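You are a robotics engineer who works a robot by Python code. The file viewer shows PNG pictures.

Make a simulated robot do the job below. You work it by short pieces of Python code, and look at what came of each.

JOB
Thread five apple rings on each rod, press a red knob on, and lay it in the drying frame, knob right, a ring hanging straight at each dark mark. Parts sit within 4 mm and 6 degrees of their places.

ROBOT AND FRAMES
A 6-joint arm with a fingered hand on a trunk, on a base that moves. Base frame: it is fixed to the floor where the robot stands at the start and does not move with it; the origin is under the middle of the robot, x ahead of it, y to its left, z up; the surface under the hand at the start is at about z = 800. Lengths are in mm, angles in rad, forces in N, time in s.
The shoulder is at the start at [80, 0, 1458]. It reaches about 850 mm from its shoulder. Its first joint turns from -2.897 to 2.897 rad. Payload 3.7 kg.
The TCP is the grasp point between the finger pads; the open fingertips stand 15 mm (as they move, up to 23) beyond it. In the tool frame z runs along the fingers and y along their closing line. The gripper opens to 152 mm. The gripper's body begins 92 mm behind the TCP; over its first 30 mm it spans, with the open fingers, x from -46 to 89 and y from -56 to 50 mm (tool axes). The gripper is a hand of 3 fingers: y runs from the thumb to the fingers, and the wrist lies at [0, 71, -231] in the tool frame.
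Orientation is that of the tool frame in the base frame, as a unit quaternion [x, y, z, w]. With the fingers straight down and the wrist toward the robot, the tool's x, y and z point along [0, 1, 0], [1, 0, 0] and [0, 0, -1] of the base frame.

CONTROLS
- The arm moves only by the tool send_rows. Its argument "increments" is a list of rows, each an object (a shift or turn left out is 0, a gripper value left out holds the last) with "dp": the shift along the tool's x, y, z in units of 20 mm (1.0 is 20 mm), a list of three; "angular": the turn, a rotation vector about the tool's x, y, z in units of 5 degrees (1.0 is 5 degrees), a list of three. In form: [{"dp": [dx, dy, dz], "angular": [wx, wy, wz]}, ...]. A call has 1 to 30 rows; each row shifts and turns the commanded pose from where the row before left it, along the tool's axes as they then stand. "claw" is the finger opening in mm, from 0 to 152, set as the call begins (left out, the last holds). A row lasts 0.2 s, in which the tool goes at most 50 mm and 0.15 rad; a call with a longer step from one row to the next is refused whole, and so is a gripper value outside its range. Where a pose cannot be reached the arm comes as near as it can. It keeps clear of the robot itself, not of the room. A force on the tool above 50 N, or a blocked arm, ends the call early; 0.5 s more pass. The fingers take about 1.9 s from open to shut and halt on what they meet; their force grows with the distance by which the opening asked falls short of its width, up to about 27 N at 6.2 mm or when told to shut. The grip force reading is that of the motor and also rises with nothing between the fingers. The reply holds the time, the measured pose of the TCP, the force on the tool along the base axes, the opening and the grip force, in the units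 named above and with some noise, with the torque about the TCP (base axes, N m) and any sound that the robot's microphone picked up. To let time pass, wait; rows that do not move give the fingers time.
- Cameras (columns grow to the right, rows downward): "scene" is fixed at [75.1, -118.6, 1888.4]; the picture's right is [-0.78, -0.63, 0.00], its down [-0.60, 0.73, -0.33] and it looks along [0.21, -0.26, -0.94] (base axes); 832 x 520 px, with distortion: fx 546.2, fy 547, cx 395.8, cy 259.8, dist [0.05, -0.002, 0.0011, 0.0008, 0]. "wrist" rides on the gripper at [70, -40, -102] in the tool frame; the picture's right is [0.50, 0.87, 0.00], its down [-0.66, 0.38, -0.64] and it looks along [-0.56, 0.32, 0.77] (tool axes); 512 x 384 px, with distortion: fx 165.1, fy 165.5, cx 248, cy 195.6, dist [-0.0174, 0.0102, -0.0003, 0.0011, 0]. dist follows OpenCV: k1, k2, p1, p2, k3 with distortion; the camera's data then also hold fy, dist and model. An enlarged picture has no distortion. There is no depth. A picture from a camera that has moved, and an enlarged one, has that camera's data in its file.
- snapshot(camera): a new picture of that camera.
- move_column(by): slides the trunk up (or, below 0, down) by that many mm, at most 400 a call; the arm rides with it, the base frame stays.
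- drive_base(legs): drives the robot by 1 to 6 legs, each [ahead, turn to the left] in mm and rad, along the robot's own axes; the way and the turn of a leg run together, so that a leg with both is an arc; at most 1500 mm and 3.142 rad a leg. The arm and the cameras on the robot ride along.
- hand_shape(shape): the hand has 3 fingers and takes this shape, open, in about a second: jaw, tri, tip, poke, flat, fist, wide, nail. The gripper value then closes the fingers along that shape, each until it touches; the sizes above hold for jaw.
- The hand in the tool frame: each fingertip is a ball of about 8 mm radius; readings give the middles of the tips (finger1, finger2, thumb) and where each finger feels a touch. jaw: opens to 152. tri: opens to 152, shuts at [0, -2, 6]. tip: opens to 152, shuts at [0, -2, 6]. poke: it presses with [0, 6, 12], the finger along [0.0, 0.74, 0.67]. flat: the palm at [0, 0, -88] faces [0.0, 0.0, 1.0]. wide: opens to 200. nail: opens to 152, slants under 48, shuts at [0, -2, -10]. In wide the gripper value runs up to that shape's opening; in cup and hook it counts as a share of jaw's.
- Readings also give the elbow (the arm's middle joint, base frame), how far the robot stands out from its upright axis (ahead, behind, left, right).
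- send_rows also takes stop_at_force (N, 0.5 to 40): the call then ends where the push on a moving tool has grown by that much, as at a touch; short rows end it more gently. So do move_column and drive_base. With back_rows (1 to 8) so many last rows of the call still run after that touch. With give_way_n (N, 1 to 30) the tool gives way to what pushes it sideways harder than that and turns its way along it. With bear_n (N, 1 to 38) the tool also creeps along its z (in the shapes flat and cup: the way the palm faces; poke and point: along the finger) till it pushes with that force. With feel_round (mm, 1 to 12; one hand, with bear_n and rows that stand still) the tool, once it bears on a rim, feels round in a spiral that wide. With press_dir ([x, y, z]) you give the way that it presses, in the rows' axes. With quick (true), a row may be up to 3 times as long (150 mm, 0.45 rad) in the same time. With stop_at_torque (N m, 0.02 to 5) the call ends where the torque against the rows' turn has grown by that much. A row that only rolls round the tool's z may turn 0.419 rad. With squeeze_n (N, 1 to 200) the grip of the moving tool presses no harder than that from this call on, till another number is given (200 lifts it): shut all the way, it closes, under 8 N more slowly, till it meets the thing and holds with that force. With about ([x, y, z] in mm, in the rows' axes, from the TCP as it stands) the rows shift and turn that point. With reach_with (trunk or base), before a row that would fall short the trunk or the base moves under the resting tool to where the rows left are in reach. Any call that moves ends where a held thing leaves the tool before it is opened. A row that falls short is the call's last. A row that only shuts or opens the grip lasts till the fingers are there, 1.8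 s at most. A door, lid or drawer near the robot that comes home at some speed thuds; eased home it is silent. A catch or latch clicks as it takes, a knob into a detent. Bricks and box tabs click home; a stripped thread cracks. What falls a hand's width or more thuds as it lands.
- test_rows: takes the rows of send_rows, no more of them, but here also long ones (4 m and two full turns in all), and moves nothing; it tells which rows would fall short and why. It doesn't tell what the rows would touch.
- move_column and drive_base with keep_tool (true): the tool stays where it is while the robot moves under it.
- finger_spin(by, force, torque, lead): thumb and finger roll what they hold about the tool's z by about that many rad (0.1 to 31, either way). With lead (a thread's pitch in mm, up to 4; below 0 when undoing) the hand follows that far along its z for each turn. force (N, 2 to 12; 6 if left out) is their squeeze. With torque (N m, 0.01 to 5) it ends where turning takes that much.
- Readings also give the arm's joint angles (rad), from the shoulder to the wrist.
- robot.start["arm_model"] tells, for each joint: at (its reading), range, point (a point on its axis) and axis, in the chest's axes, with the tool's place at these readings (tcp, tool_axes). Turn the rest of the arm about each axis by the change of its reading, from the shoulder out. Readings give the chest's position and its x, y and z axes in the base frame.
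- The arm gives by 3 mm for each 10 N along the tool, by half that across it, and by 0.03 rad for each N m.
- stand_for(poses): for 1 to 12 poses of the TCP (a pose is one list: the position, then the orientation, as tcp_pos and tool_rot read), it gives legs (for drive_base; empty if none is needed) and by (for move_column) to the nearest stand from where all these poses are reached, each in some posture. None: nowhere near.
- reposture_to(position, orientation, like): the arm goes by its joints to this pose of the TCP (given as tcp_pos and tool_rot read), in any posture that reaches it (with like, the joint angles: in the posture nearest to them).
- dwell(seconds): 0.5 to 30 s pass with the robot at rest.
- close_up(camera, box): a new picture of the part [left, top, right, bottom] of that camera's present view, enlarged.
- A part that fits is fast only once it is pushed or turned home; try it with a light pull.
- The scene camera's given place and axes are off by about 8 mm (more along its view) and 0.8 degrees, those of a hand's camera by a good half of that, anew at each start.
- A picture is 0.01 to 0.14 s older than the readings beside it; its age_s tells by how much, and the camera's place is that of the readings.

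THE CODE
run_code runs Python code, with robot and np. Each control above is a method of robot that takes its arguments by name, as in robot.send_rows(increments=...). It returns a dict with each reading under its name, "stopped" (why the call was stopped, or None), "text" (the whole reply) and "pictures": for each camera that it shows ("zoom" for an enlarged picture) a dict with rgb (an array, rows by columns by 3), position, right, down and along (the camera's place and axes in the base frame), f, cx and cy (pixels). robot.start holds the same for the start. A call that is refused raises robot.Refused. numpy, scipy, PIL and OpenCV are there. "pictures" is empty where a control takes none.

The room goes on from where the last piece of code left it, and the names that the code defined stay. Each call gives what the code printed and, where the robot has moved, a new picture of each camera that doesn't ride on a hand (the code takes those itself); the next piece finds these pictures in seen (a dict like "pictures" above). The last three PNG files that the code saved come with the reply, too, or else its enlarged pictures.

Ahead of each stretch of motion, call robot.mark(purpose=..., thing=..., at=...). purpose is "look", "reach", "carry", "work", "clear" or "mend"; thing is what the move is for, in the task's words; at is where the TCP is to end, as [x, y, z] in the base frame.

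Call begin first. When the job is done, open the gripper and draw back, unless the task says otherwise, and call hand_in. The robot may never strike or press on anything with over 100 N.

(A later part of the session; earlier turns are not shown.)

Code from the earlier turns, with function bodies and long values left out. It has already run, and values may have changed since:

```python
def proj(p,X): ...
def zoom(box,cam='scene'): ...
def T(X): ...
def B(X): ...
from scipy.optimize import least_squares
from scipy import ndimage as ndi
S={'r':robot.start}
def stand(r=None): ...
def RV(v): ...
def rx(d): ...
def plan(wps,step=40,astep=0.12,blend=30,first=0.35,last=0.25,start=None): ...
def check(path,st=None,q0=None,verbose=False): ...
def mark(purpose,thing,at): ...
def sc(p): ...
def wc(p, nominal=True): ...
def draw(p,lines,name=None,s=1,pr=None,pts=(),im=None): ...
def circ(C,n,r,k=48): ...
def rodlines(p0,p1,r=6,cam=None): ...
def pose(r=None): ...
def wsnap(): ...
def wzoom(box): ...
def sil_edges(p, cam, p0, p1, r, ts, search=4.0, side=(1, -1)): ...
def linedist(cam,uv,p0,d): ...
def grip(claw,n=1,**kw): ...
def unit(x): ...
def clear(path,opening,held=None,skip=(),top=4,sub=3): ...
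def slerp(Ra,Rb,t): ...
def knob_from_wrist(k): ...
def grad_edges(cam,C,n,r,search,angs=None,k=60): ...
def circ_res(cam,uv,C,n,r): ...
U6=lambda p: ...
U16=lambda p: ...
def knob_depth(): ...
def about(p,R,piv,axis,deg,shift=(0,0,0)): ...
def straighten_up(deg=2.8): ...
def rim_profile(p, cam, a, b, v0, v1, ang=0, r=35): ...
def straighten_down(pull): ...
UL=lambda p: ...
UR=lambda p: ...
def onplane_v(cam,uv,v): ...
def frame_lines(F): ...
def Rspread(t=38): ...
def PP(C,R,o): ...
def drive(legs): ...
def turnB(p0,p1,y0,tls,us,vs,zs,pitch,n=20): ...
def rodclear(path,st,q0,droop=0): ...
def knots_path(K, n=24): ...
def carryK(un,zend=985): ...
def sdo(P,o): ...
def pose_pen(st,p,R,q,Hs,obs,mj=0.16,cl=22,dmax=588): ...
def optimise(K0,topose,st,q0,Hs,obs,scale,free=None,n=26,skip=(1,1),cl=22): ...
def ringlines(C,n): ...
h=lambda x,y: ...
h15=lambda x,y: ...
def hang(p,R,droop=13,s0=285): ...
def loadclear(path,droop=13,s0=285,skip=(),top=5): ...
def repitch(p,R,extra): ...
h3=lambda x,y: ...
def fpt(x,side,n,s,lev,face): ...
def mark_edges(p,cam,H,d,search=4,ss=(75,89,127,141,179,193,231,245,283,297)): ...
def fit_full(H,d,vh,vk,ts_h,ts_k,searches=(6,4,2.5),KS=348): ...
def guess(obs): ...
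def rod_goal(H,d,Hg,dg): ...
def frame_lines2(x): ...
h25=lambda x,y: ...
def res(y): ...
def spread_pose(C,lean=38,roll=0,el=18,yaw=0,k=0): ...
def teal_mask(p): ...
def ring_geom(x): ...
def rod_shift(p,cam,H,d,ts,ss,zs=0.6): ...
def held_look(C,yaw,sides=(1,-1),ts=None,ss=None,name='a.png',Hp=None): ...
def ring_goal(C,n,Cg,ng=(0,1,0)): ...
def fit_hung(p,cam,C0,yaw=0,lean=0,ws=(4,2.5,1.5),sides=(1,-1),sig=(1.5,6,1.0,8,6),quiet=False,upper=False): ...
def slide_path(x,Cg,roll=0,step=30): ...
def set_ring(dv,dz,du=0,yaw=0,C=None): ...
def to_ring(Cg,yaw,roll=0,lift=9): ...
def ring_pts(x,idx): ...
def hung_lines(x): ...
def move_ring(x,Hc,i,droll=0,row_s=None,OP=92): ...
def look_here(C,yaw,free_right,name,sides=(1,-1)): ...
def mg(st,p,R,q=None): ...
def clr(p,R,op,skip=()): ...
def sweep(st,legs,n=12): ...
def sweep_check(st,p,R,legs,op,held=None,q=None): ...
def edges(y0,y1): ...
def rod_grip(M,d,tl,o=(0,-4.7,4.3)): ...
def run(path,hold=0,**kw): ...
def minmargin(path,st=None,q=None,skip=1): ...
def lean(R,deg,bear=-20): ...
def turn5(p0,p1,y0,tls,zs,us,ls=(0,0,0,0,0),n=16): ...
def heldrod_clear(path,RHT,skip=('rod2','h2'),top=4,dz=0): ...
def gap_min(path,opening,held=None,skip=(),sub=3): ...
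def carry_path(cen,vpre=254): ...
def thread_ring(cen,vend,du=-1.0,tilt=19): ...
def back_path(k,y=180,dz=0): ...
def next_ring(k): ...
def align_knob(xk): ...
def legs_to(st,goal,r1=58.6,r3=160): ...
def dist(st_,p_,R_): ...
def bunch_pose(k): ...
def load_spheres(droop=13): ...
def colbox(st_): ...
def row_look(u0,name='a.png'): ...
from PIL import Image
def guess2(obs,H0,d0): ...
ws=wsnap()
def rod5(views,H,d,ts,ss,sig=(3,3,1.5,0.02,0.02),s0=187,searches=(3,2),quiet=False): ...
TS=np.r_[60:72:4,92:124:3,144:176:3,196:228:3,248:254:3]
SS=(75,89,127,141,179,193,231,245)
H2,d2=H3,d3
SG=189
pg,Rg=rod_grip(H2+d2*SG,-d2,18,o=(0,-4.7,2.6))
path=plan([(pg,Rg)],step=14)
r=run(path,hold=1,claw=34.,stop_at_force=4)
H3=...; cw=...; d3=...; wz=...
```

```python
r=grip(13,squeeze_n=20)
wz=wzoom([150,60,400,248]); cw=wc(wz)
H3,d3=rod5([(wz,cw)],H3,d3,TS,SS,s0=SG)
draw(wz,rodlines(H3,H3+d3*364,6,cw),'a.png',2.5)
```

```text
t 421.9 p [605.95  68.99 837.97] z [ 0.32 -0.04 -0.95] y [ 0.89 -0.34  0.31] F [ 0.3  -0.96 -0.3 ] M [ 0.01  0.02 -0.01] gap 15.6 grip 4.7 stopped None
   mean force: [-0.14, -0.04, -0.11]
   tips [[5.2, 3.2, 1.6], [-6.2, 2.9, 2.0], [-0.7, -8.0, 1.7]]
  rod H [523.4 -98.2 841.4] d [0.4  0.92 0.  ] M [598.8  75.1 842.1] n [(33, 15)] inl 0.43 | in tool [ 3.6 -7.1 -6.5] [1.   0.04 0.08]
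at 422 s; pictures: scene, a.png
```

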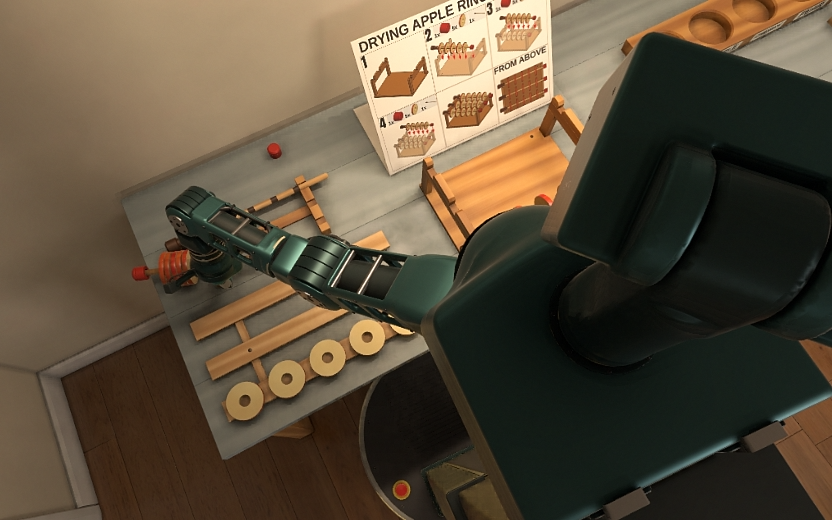

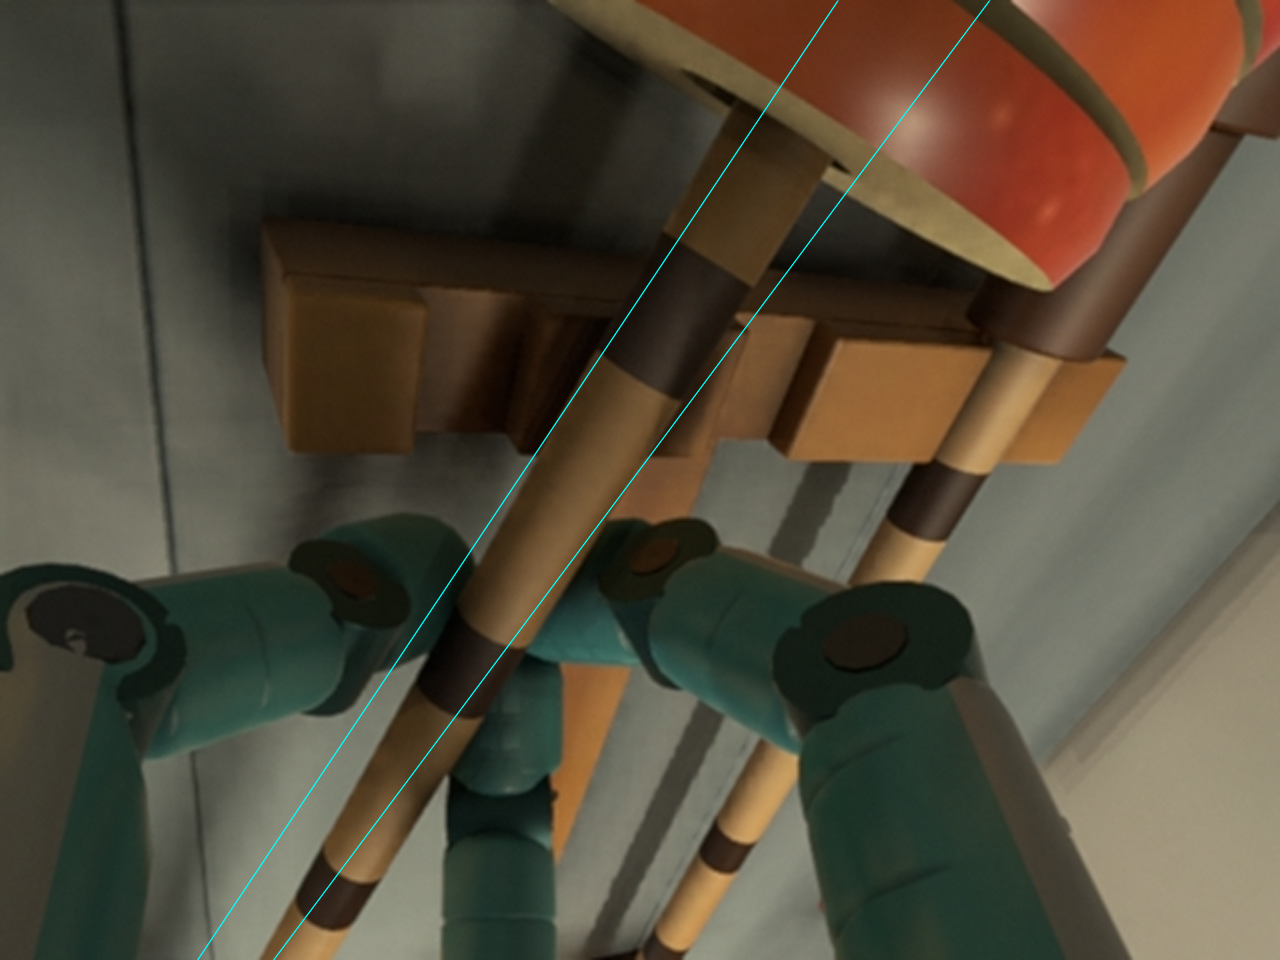

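```python
print(S['r']['text'])
kw=wz['rgb'].shape[1]/1280
Hq,dq=guess2([(cw,np.array([335,890])*kw,134),(cw,np.array([470,665])*kw,186),(cw,np.array([678,315])*kw,238)],H2+[0,0,10],d2)
H3,d3=rod5([(wz,cw)],Hq,dq,TS,SS,s0=SG,sig=(6,6,6,0.08,0.08),searches=(4,3,2))
draw(wz,rodlines(H3,H3+d3*364,6,cw),'a.png',2.5)
w2=wzoom([200,150,300,225]); Image.fromarray(w2['rgb']).resize((1280,960),Image.LANCZOS).save('b.png')
z=zoom([120,180,340,320]); Image.fromarray(z['rgb']).resize((1320,840),Image.LANCZOS).save('c.png')
```

```text
clock: 421.9
tcp_pos: [583.4, -176.1, 835.9]
tool_rot: [0.907, 0.388, 0.095, 0.132]
ft_force: [-0.1, -1.0, -0.3]
mean force: [-0.14, -0.04, -0.11]
wrist_torque: [0.02, 0.01, -0.01]
finger_gap: 15.6
grasp_force: 4.7
shape: jaw
fingertips: [[5.2, 3.2, 1.6], [-6.2, 2.9, 2.0], [-0.7, -8.0, 1.7]]
joint angles: [-0.656, 0.693, 0.0, 0.799, 0.346, -1.665, 0.925]
elbow: [314.9, -234.4, 1134.9]
joints allow a turn about the tool's z of: [1.92, -0.524]
trunk travel left (down, up): [-734.0, 106.0]
robot x, y, heading: [1.2, -239.4, -0.473]
stands out: [538.0, 268.0, 431.0, 304.0]
chest position: [3.2, -242.0, 1373.7]
chest axes: [[0.8912, -0.4535, -0.0001], [0.4535, 0.8912, -0.0001], [0.0001, 0.0001, 1.0]]
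  guess [ 537.23 -102.47  852.6     0.35   -0.03] [ 0.1  0.1 -0.2 -0.1  0.1  0. ]
  rod H [ 538.8 -104.   850. ] d [ 0.33  0.94 -0.03] M [600.9  74.4 843.7] n [(44, 30)] inl 0.96 | in tool [ 3.8 -4.5 -7.3] [ 0.99 -0.04  0.1 ]
at 422 s; pictures: a.png, b.png, c.png
```

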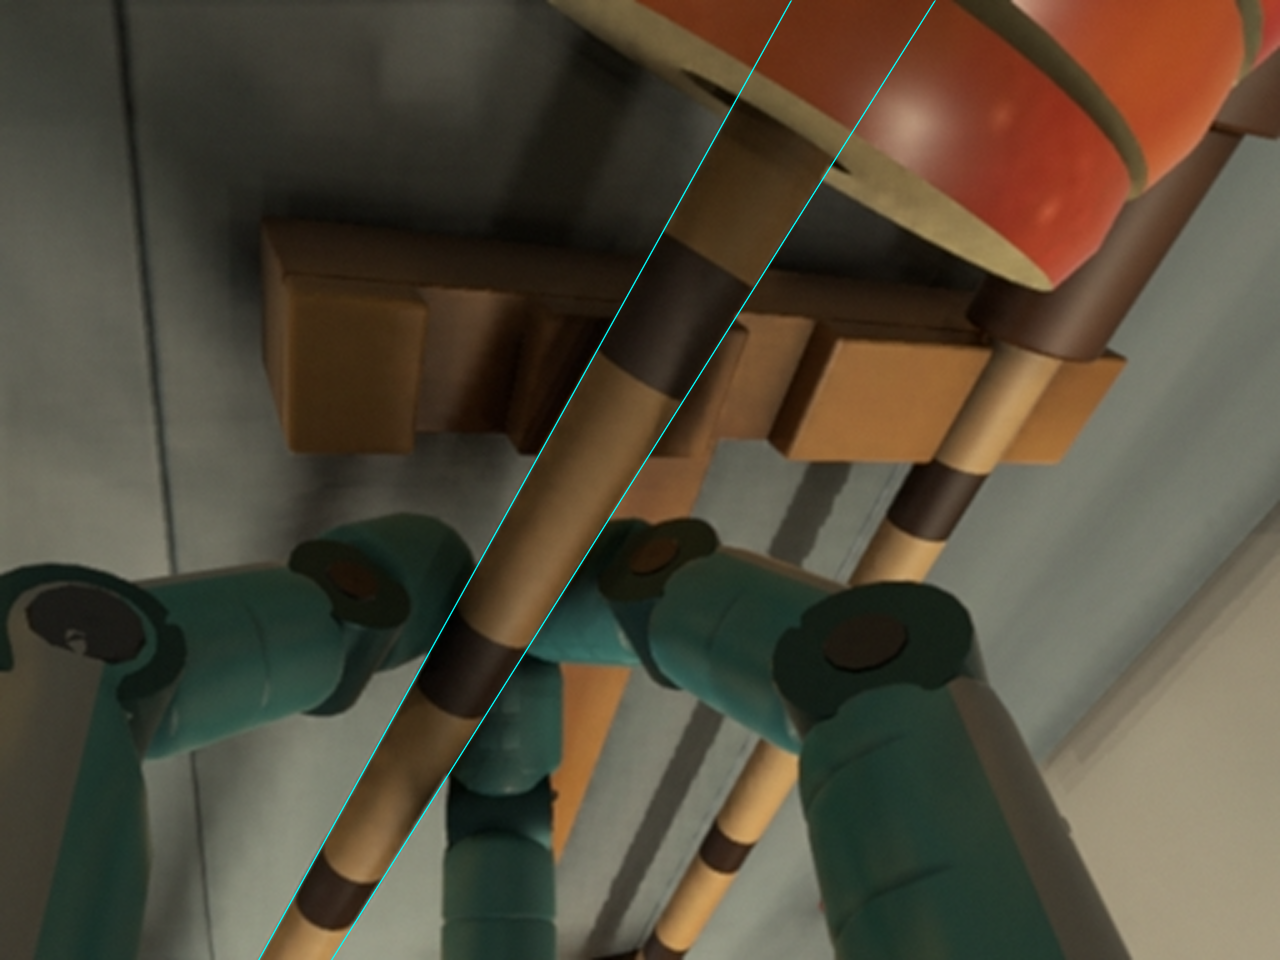

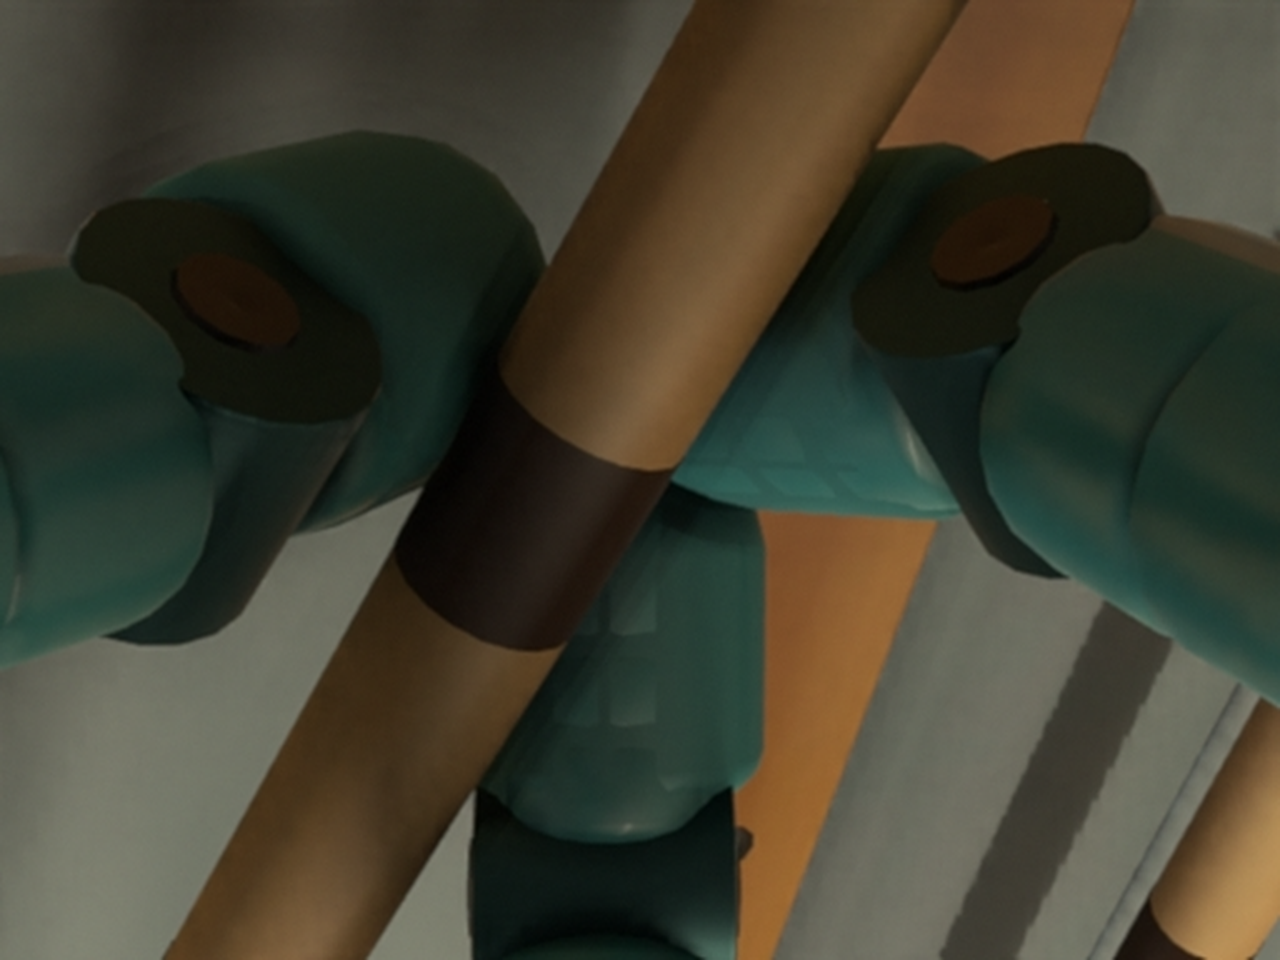

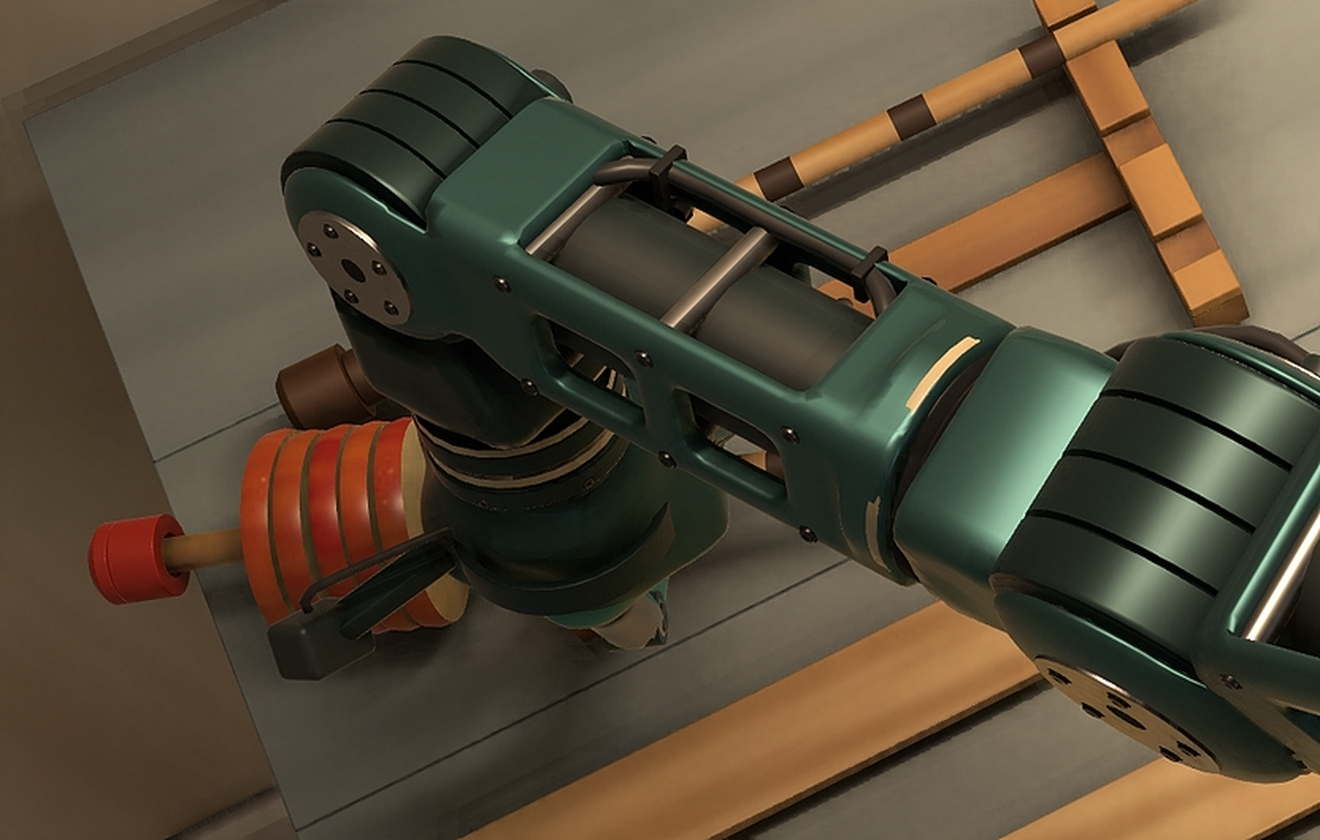

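```python
mark('mend','rod with its five apple rings',pg)
r=grip(32,squeeze_n=12)
wz=wzoom([150,60,400,248]); cw=wc(wz)
H3,d3=rod5([(wz,cw)],H2,d2,TS,SS,s0=SG,sig=(6,6,6,0.08,0.08),searches=(6,4,3,2))
draw(wz,rodlines(H3,H3+d3*364,6,cw),'a.png',2.5)
```

```text
t 423.2 p [605.86  68.96 838.  ] z [ 0.32 -0.04 -0.95] y [ 0.89 -0.34  0.31] F [-0.18 -0.08  0.2 ] M [-0.02 -0.04  0.04] gap 31.6 grip 0.1 stopped None
   mean force: [-0.07, -0.16, -0.5]
   tips [[21.3, 11.8, 6.0], [-19.8, 11.5, 6.6], [-0.3, -25.3, 6.5]]
  rod H [ 538.6 -103.   821.5] d [0.34 0.94 0.07] M [602.9  74.2 834.1] n [(67, 32)] inl 0.91 | in tool [ 3.7 -5.7  2.5] [1.   0.   0.01]
at 423 s; pictures: scene, a.png
```

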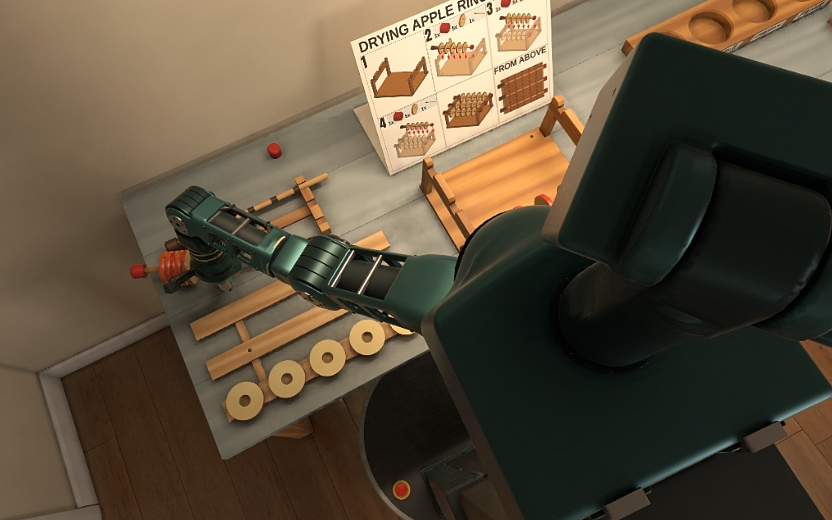

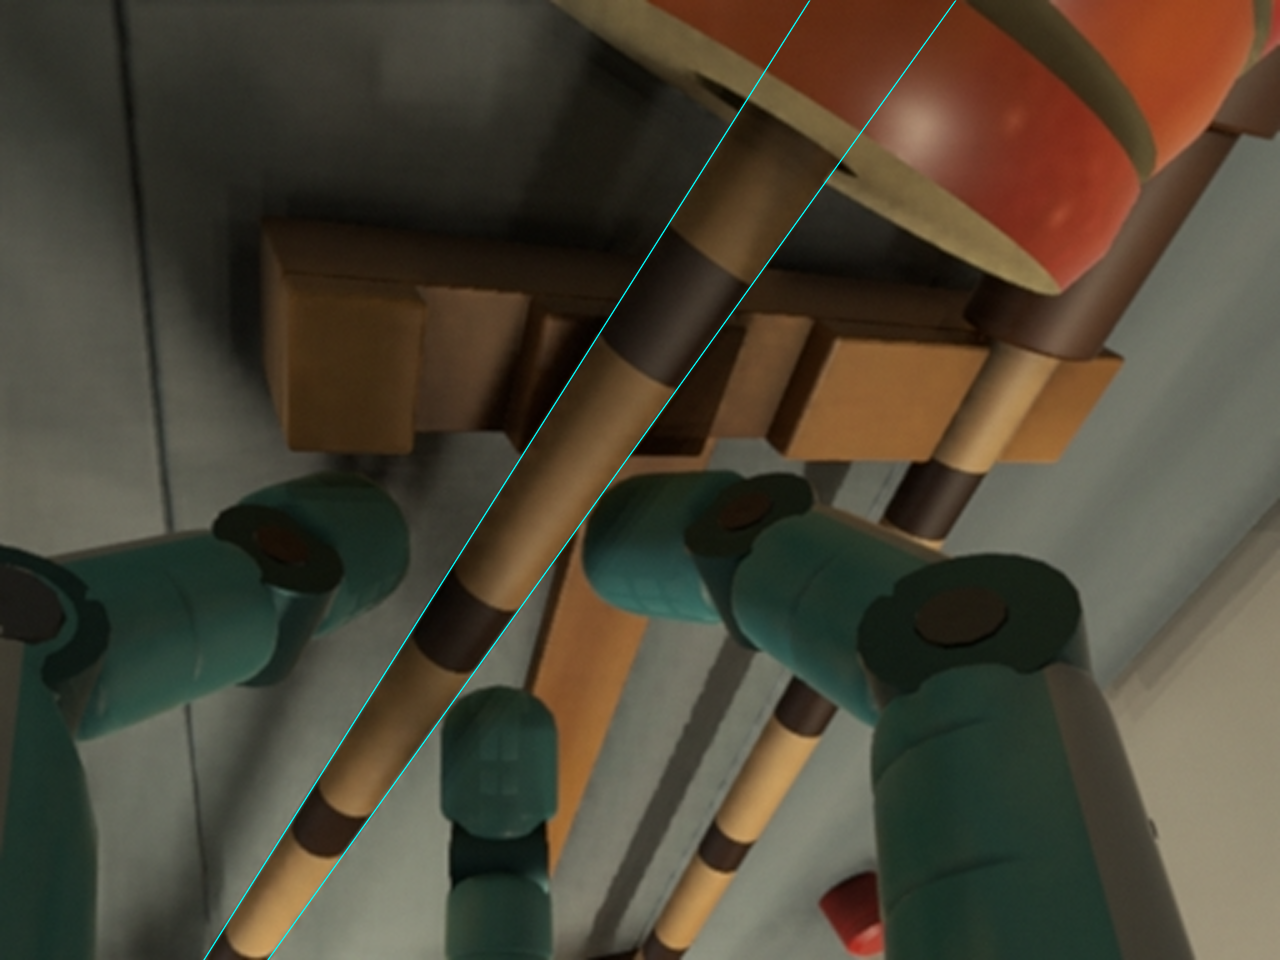

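```python
H2,d2=H3,d3; SG=186
p,R=pose(); o=R.T@(H2+d2*SG-p); pn=p+R@[0,o[1]+4.6,o[2]-5.4]
r=run([(p,R),(pn,R)],hold=1)
r=grip(12,squeeze_n=6)
def rod_now(name='a.png',**kw):
    global wz,cw
    wz=wzoom([150,60,400,248]); cw=wc(wz)
    H_,d_=rod5([(wz,cw)],kw.pop('H',H3),kw.pop('d',d3),TS,SS,s0=SG,sig=(6,6,6,0.08,0.08),searches=kw.pop('searches',(5,3,2)))
    draw(wz,rodlines(H_,H_+d_*364,6,cw),name,2.5); return H_,d_
H3,d3=rod_now()
```

```text
t 423.8 p [603.94  69.33 840.12] z [ 0.32 -0.04 -0.95] y [ 0.89 -0.34  0.31] F [-0.01  0.54  1.  ] M [-0.01 -0.03  0.01] gap 30.9 grip 0.2 stopped None
   err [-0.13 -0.35 -0.79] [-0.04  0.05 -0.01]
t 425.1 p [604.01  69.23 839.98] z [ 0.32 -0.04 -0.95] y [ 0.89 -0.34  0.31] F [0.09 0.04 0.3 ] M [-0.    0.01  0.02] gap 17.8 grip 6.2 stopped None
   mean force: [0.1, -0.1, 0.16] | touch: [[10.9, -0.1, 5.7], [-11.0, -0.1, 5.0], [0.1, -12.2, 5.2]]
   tips [[11.2, 6.5, 5.5], [-11.2, 7.1, 4.6], [0.0, -18.6, 5.4]]
  rod H [ 537.1 -103.7  824.7] d [0.34 0.94 0.05] M [600.2  71.  834.3] n [(60, 30)] inl 0.95 | in tool [-0.  -5.7  4.1] [ 1.   -0.    0.02]
at 425 s; pictures: scene, a.png
```

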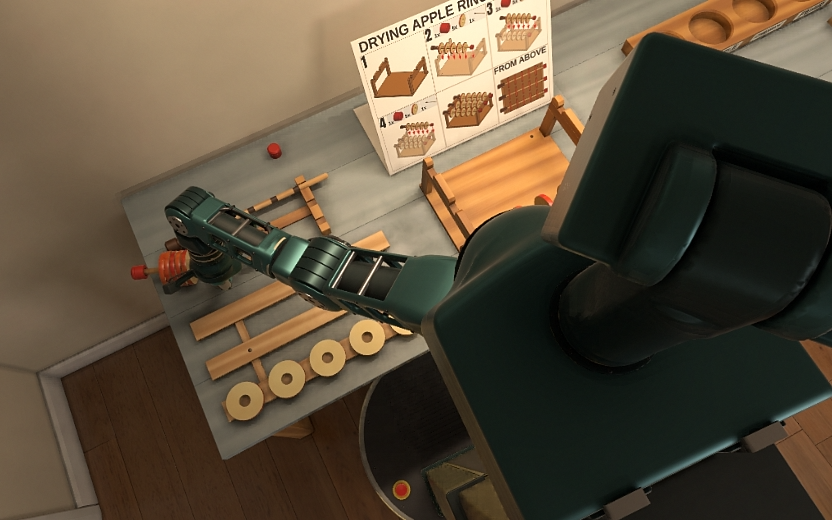

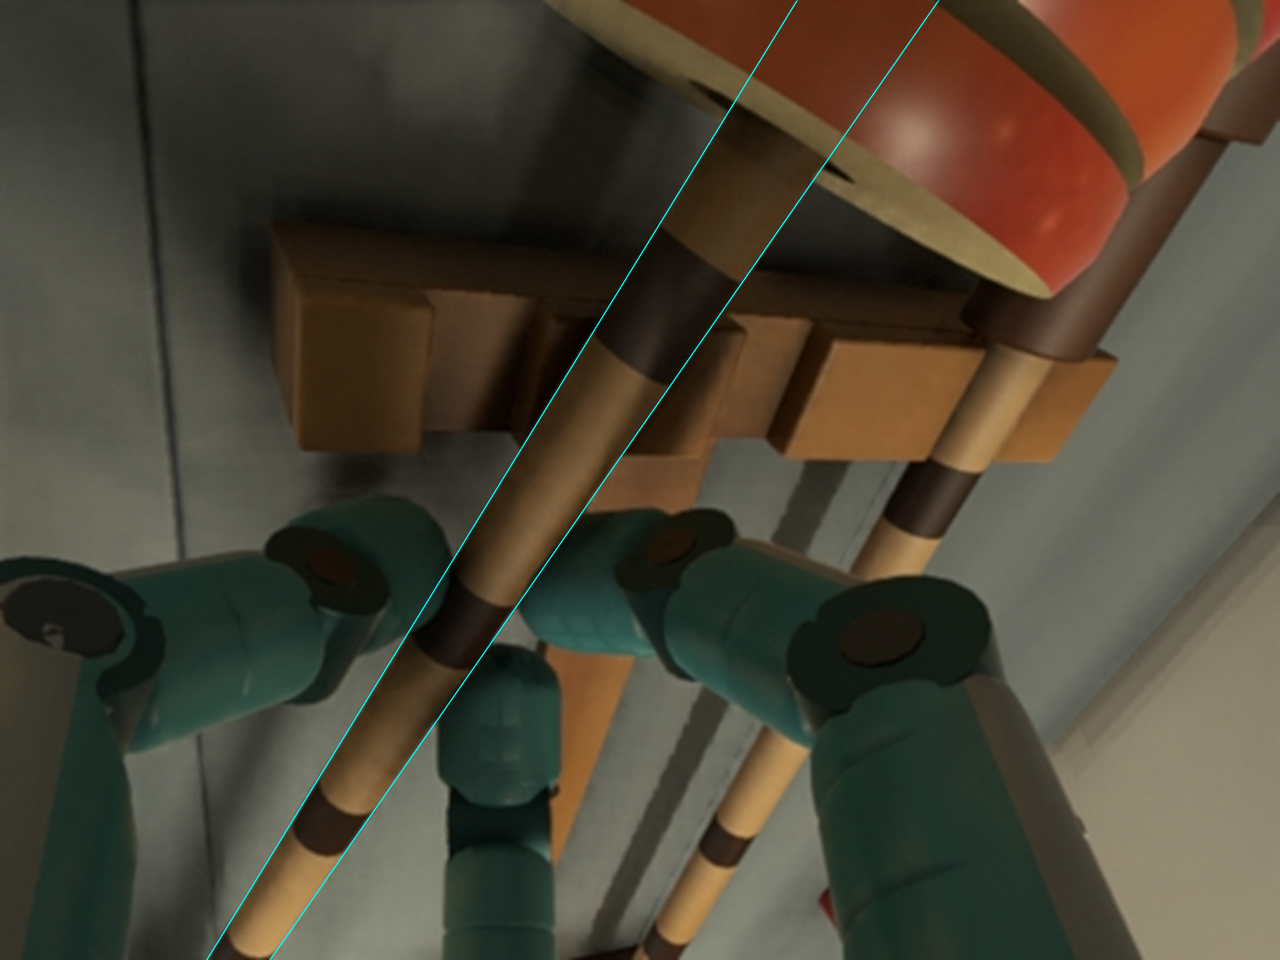

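```python
H2,d2=H3,d3
dg=unit([0,1,0.058]); Mg=np.array([598.3,67.5,827.4]); Hg=Mg-dg*SG
p,R=pose(); p1,R1=rod_goal(H2,d2,Hg+[0,0,9],dg)
path=plan([(p+[0,-0.5,2],slerp(R,R1,0.1)),(p1,R1)],step=10,astep=0.06,blend=3); check(path); clear(path,18,skip=('work','bunch','wk'))
mark('mend','rod with its five apple rings',p1)
r=run(path,hold=1,stop_at_force=5)
H3,d3=rod_now(H=Hg+[0,0,9],d=dg,searches=(8,5,3,2))
ws=wsnap(); Image.fromarray(ws['rgb']).resize((1024,768),Image.LANCZOS).save('b.png')
```

```text
rows 9 margin 0.21 at (9, [-37, 38, 51, 15, -103, 34]) elbow z 1125 min elbow bend 0.83 max dq 0.05 end q [ -37.   38.   51.   15. -103.   34.]
  clear [('barL', (6.1, 0, 13)), ('table', (18.7, 0, 12)), ('strip', (21.4, 0, 0)), ('slat2', (34.5, 8, 14))]
t 427.3 p [602.37  67.33 842.6 ] z [ 0.33  0.07 -0.94] y [ 0.94 -0.02  0.33] F [-0.25  0.33 -1.1 ] M [ 0.03 -0.02  0.01] gap 17.9 grip 5.9 stopped None
   touch: [[9.6, -0.7, 5.6], [-10.8, 1.5, 4.4], [-0.1, -11.6, 6.0]]
   err [0.06 0.65 1.39] [-0.01  0.23  0.08]
  rod H [ 595.1 -118.3  832.5] d [0.01 1.   0.02] M [597.9  67.7 836.7] n [(61, 29)] inl 0.95 | in tool [-0.1 -6.2  4.2] [ 1.   -0.    0.06]
at 427 s; pictures: scene, a.png, b.png
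```

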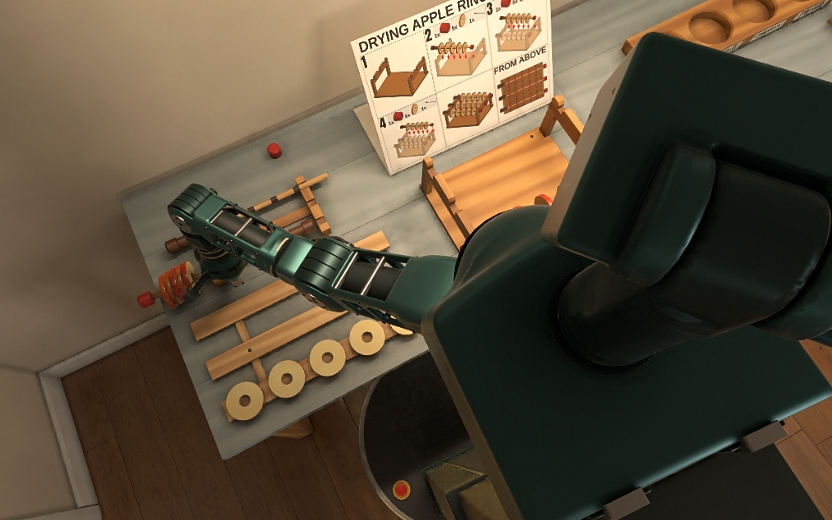

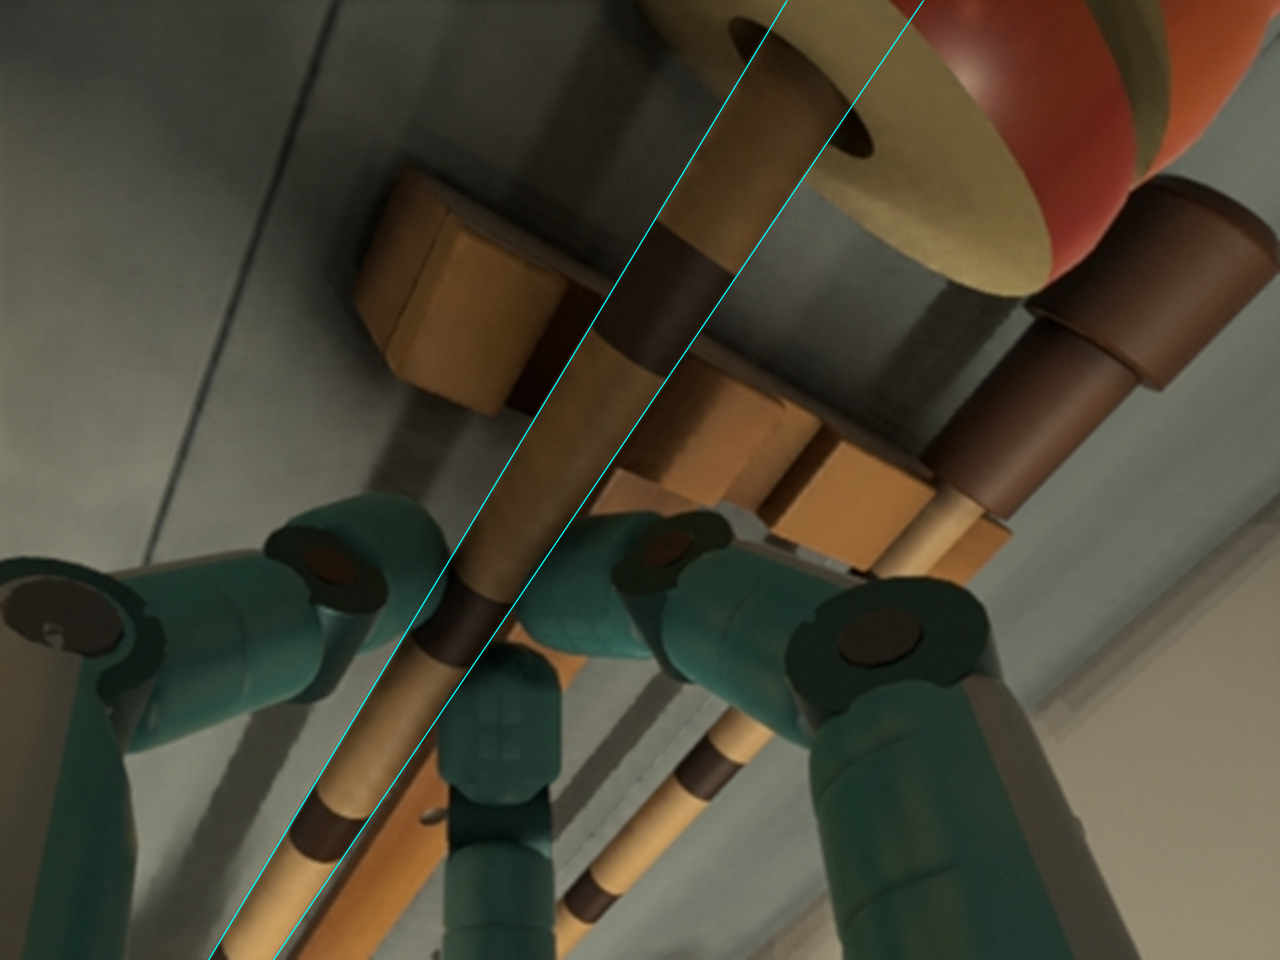

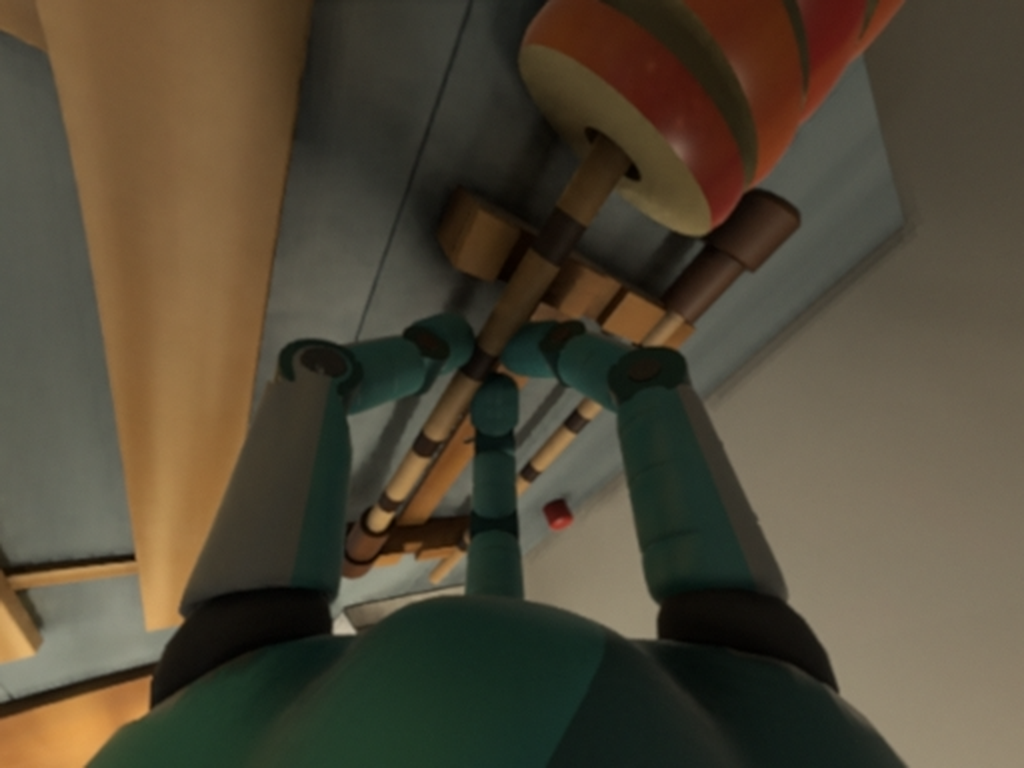

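```python
print(H3+d3*223.3)
p,R=pose(); Q=rx(0)
p2,R2=rod_goal(H3,d3,np.array([597.9,67.0,827.9])-unit([0.008,1,0.05])*SG,[0.008,1,0.05])
path=plan([(p2,R2)],step=5); clear(path,27,skip=('work','bunch','wk'))
r=run(path,hold=1,stop_at_force=2.5)
H3,d3=rod_now(H=H3+[0,0,-9],searches=(8,5,3,2)); print(H3+d3*223.3)
```

```text
[598.43 104.94 837.48]
  clear [('barL', (0.8, 3, 0)), ('table', (10.9, 3, 12)), ('strip', (15.7, 3, 6)), ('slat2', (26.1, 3, 14))]
t 428.6 p [602.26  66.08 833.94] z [ 0.33  0.1  -0.94] y [ 0.94 -0.02  0.33] F [ 0.31  0.79 -0.2 ] M [0.02 0.02 0.01] gap 17.9 grip 6.1 stopped None
   touch: [[10.5, 0.2, 4.7], [-10.9, 0.4, 5.4], [-0.5, -11.9, 6.1]]
   err [-0.37 -1.32  0.29] [-0.05 -0.23 -0.06]
  rod H [ 597.3 -118.8  814.4] d [0.   1.   0.07] M [597.8  66.8 827.9] n [(59, 30)] inl 0.89 | in tool [ 0.1 -6.2  4.3] [1.   0.   0.03]
[597.88 103.95 830.58]
at 429 s; pictures: scene, a.png
```

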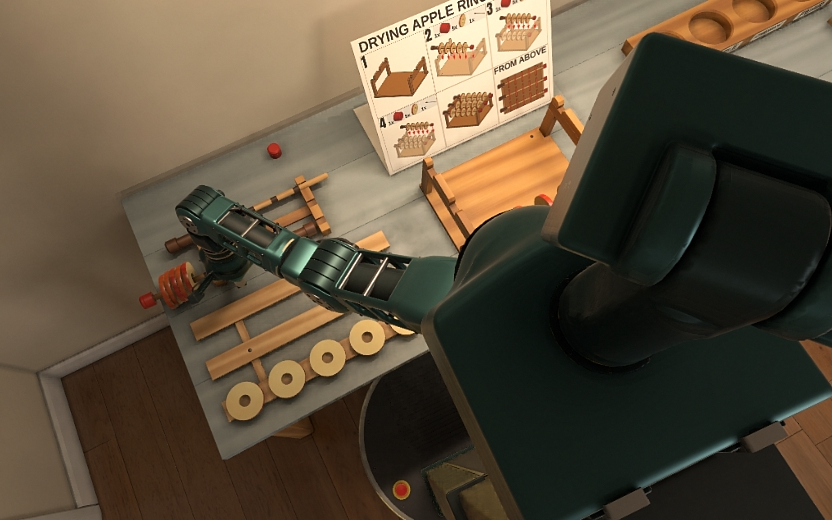

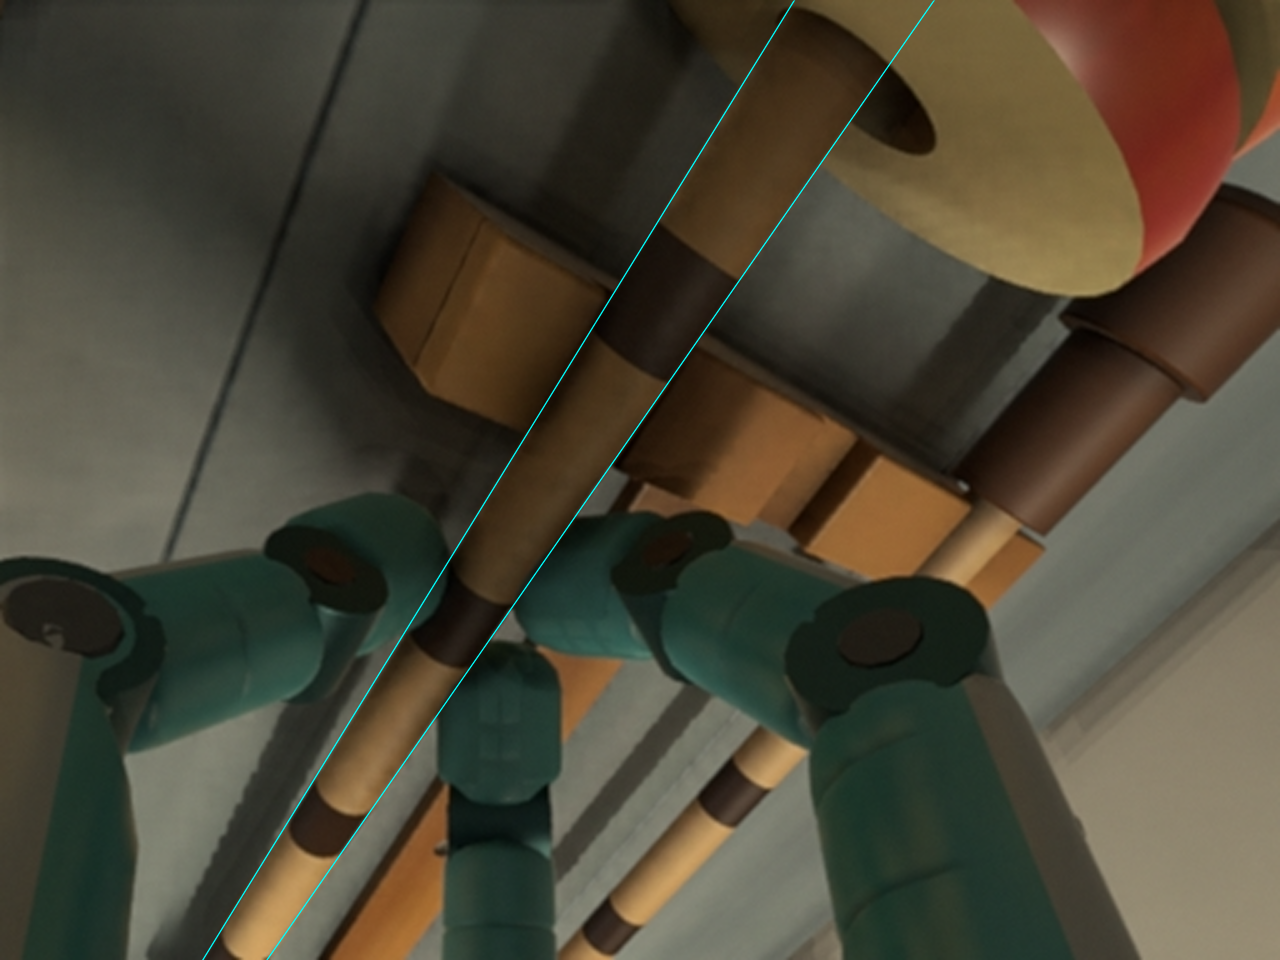

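```python
mark('clear','rod with its five apple rings',pose()[0]+[-8,0,30])
r=grip(27)
H3,d3=rod_now(); print(H3+d3*223.3)
wr=wzoom([235,0,375,130]); cr=wc(wr)
xi2=fit_hung(wr,cr,[600,143,835.8],yaw=10,sig=(6,6,0.5,15,10),ws=(8,6,4,2,1.5),sides=(-1,1),upper=True)
C,n,e1,e2=ring_geom(xi2)
draw(wr,hung_lines(xi2)+[circ(C-4.5*n*np.sign(n[1]),n,rr) for rr in (10,12)],'a.png',2.2)
z=zoom([125,245,225,325]); cz=sc(z); draw(z,hung_lines(xi2)+rodlines(H3,H3+d3*364,6,cz),'b.png',1.8)
```

```text
t 429.7 p [602.23  65.88 834.1 ] z [ 0.33  0.1  -0.94] y [ 0.94 -0.02  0.33] F [-0.94 -0.84 -0.4 ] M [ 0.04 -0.01  0.01] gap 28.7 grip 0.1 stopped None
   mean force: [0.14, 0.09, -0.35]
   tips [[19.4, 10.7, 5.5], [-18.4, 11.2, 6.5], [-0.4, -21.7, 6.0]]
  rod H [ 599.5 -119.   814.3] d [0.   1.   0.07] M [599.6  66.6 826.6] n [(62, 31)] inl 0.89 | in tool [-0.  -4.9  6.3] [ 1.   -0.    0.04]
[599.68 103.79 829.04]
  ring [601.9 141.5 835.8] yaw 7.2 lean 0.1 n 30 inl 0.94
at 430 s; pictures: scene, a.png, b.png
```

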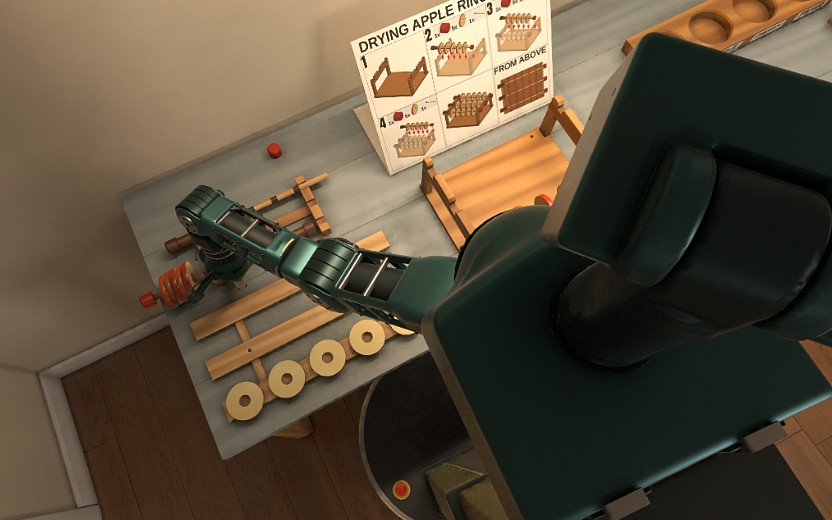

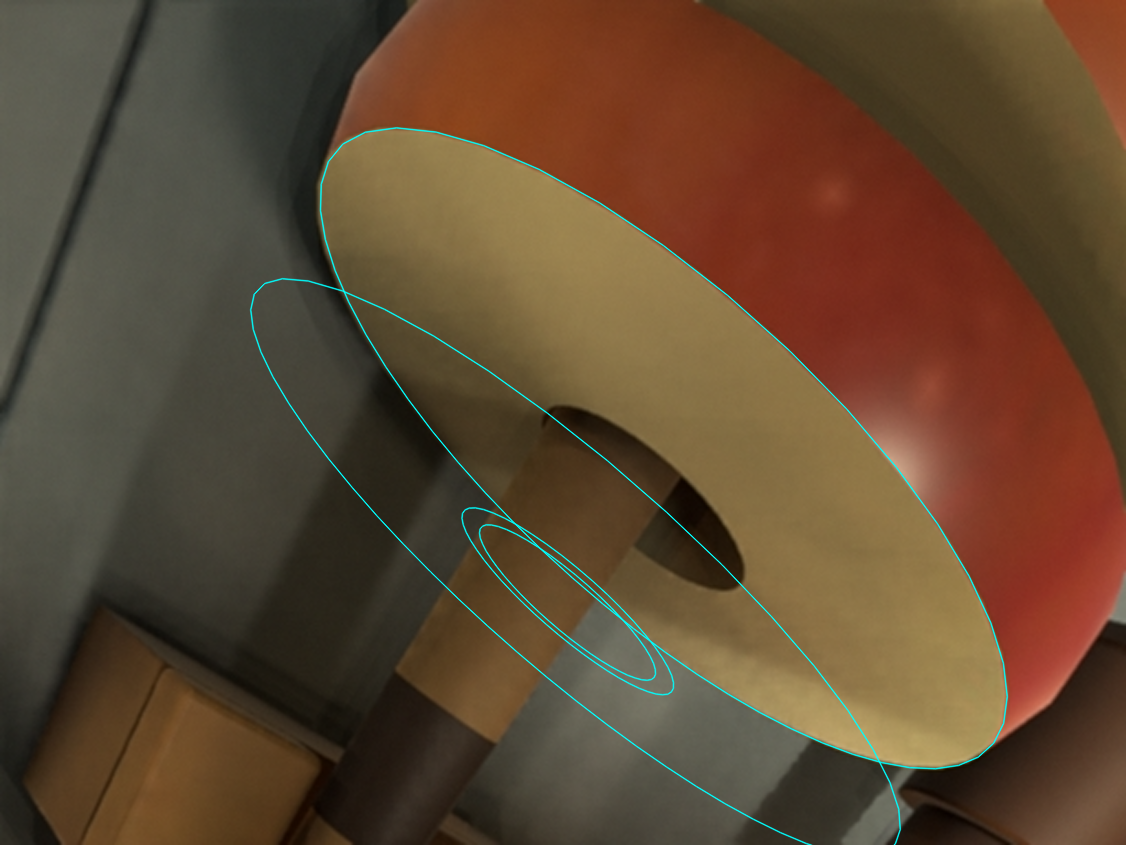

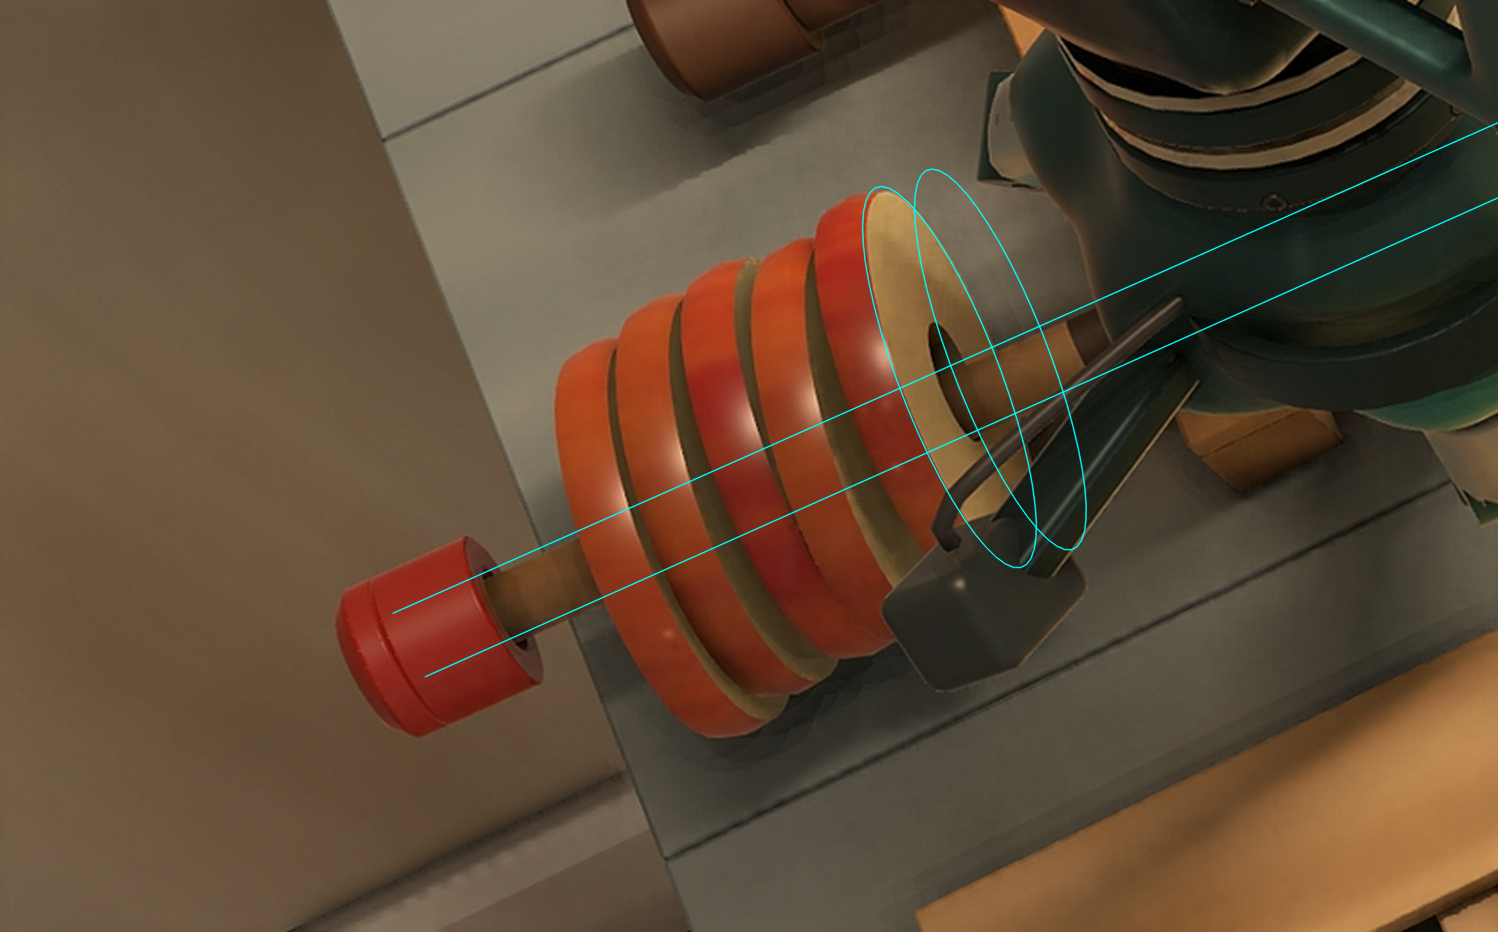

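```python
xi2=fit_hung(wr,cr,[603,150.4,835.8],yaw=7,sig=(4,3,0.5,8,6),ws=(2,1.5),sides=(-1,),upper=True)
C,n,e1,e2=ring_geom(xi2)
draw(wr,hung_lines(xi2)+[circ(C-4.5*n,n,rr) for rr in (10,11,12)],'a.png',2.2)
xo2=fit_hung(z,cz,[602,198,835.8],yaw=5,sig=(4,5,0.5,8,6),ws=(4,2,1.5),sides=(1,-1),upper=True)
draw(z,hung_lines(xi2)+hung_lines(xo2),'b.png',1.8)
```

```text
ring [603.  150.4 835.8] yaw 7.2 lean 0.2 n 29 inl 0.97
  ring [598.  197.8 835.8] yaw 8.0 lean 0.1 n 80 inl 0.89
at 430 s; pictures: a.png, b.png
```

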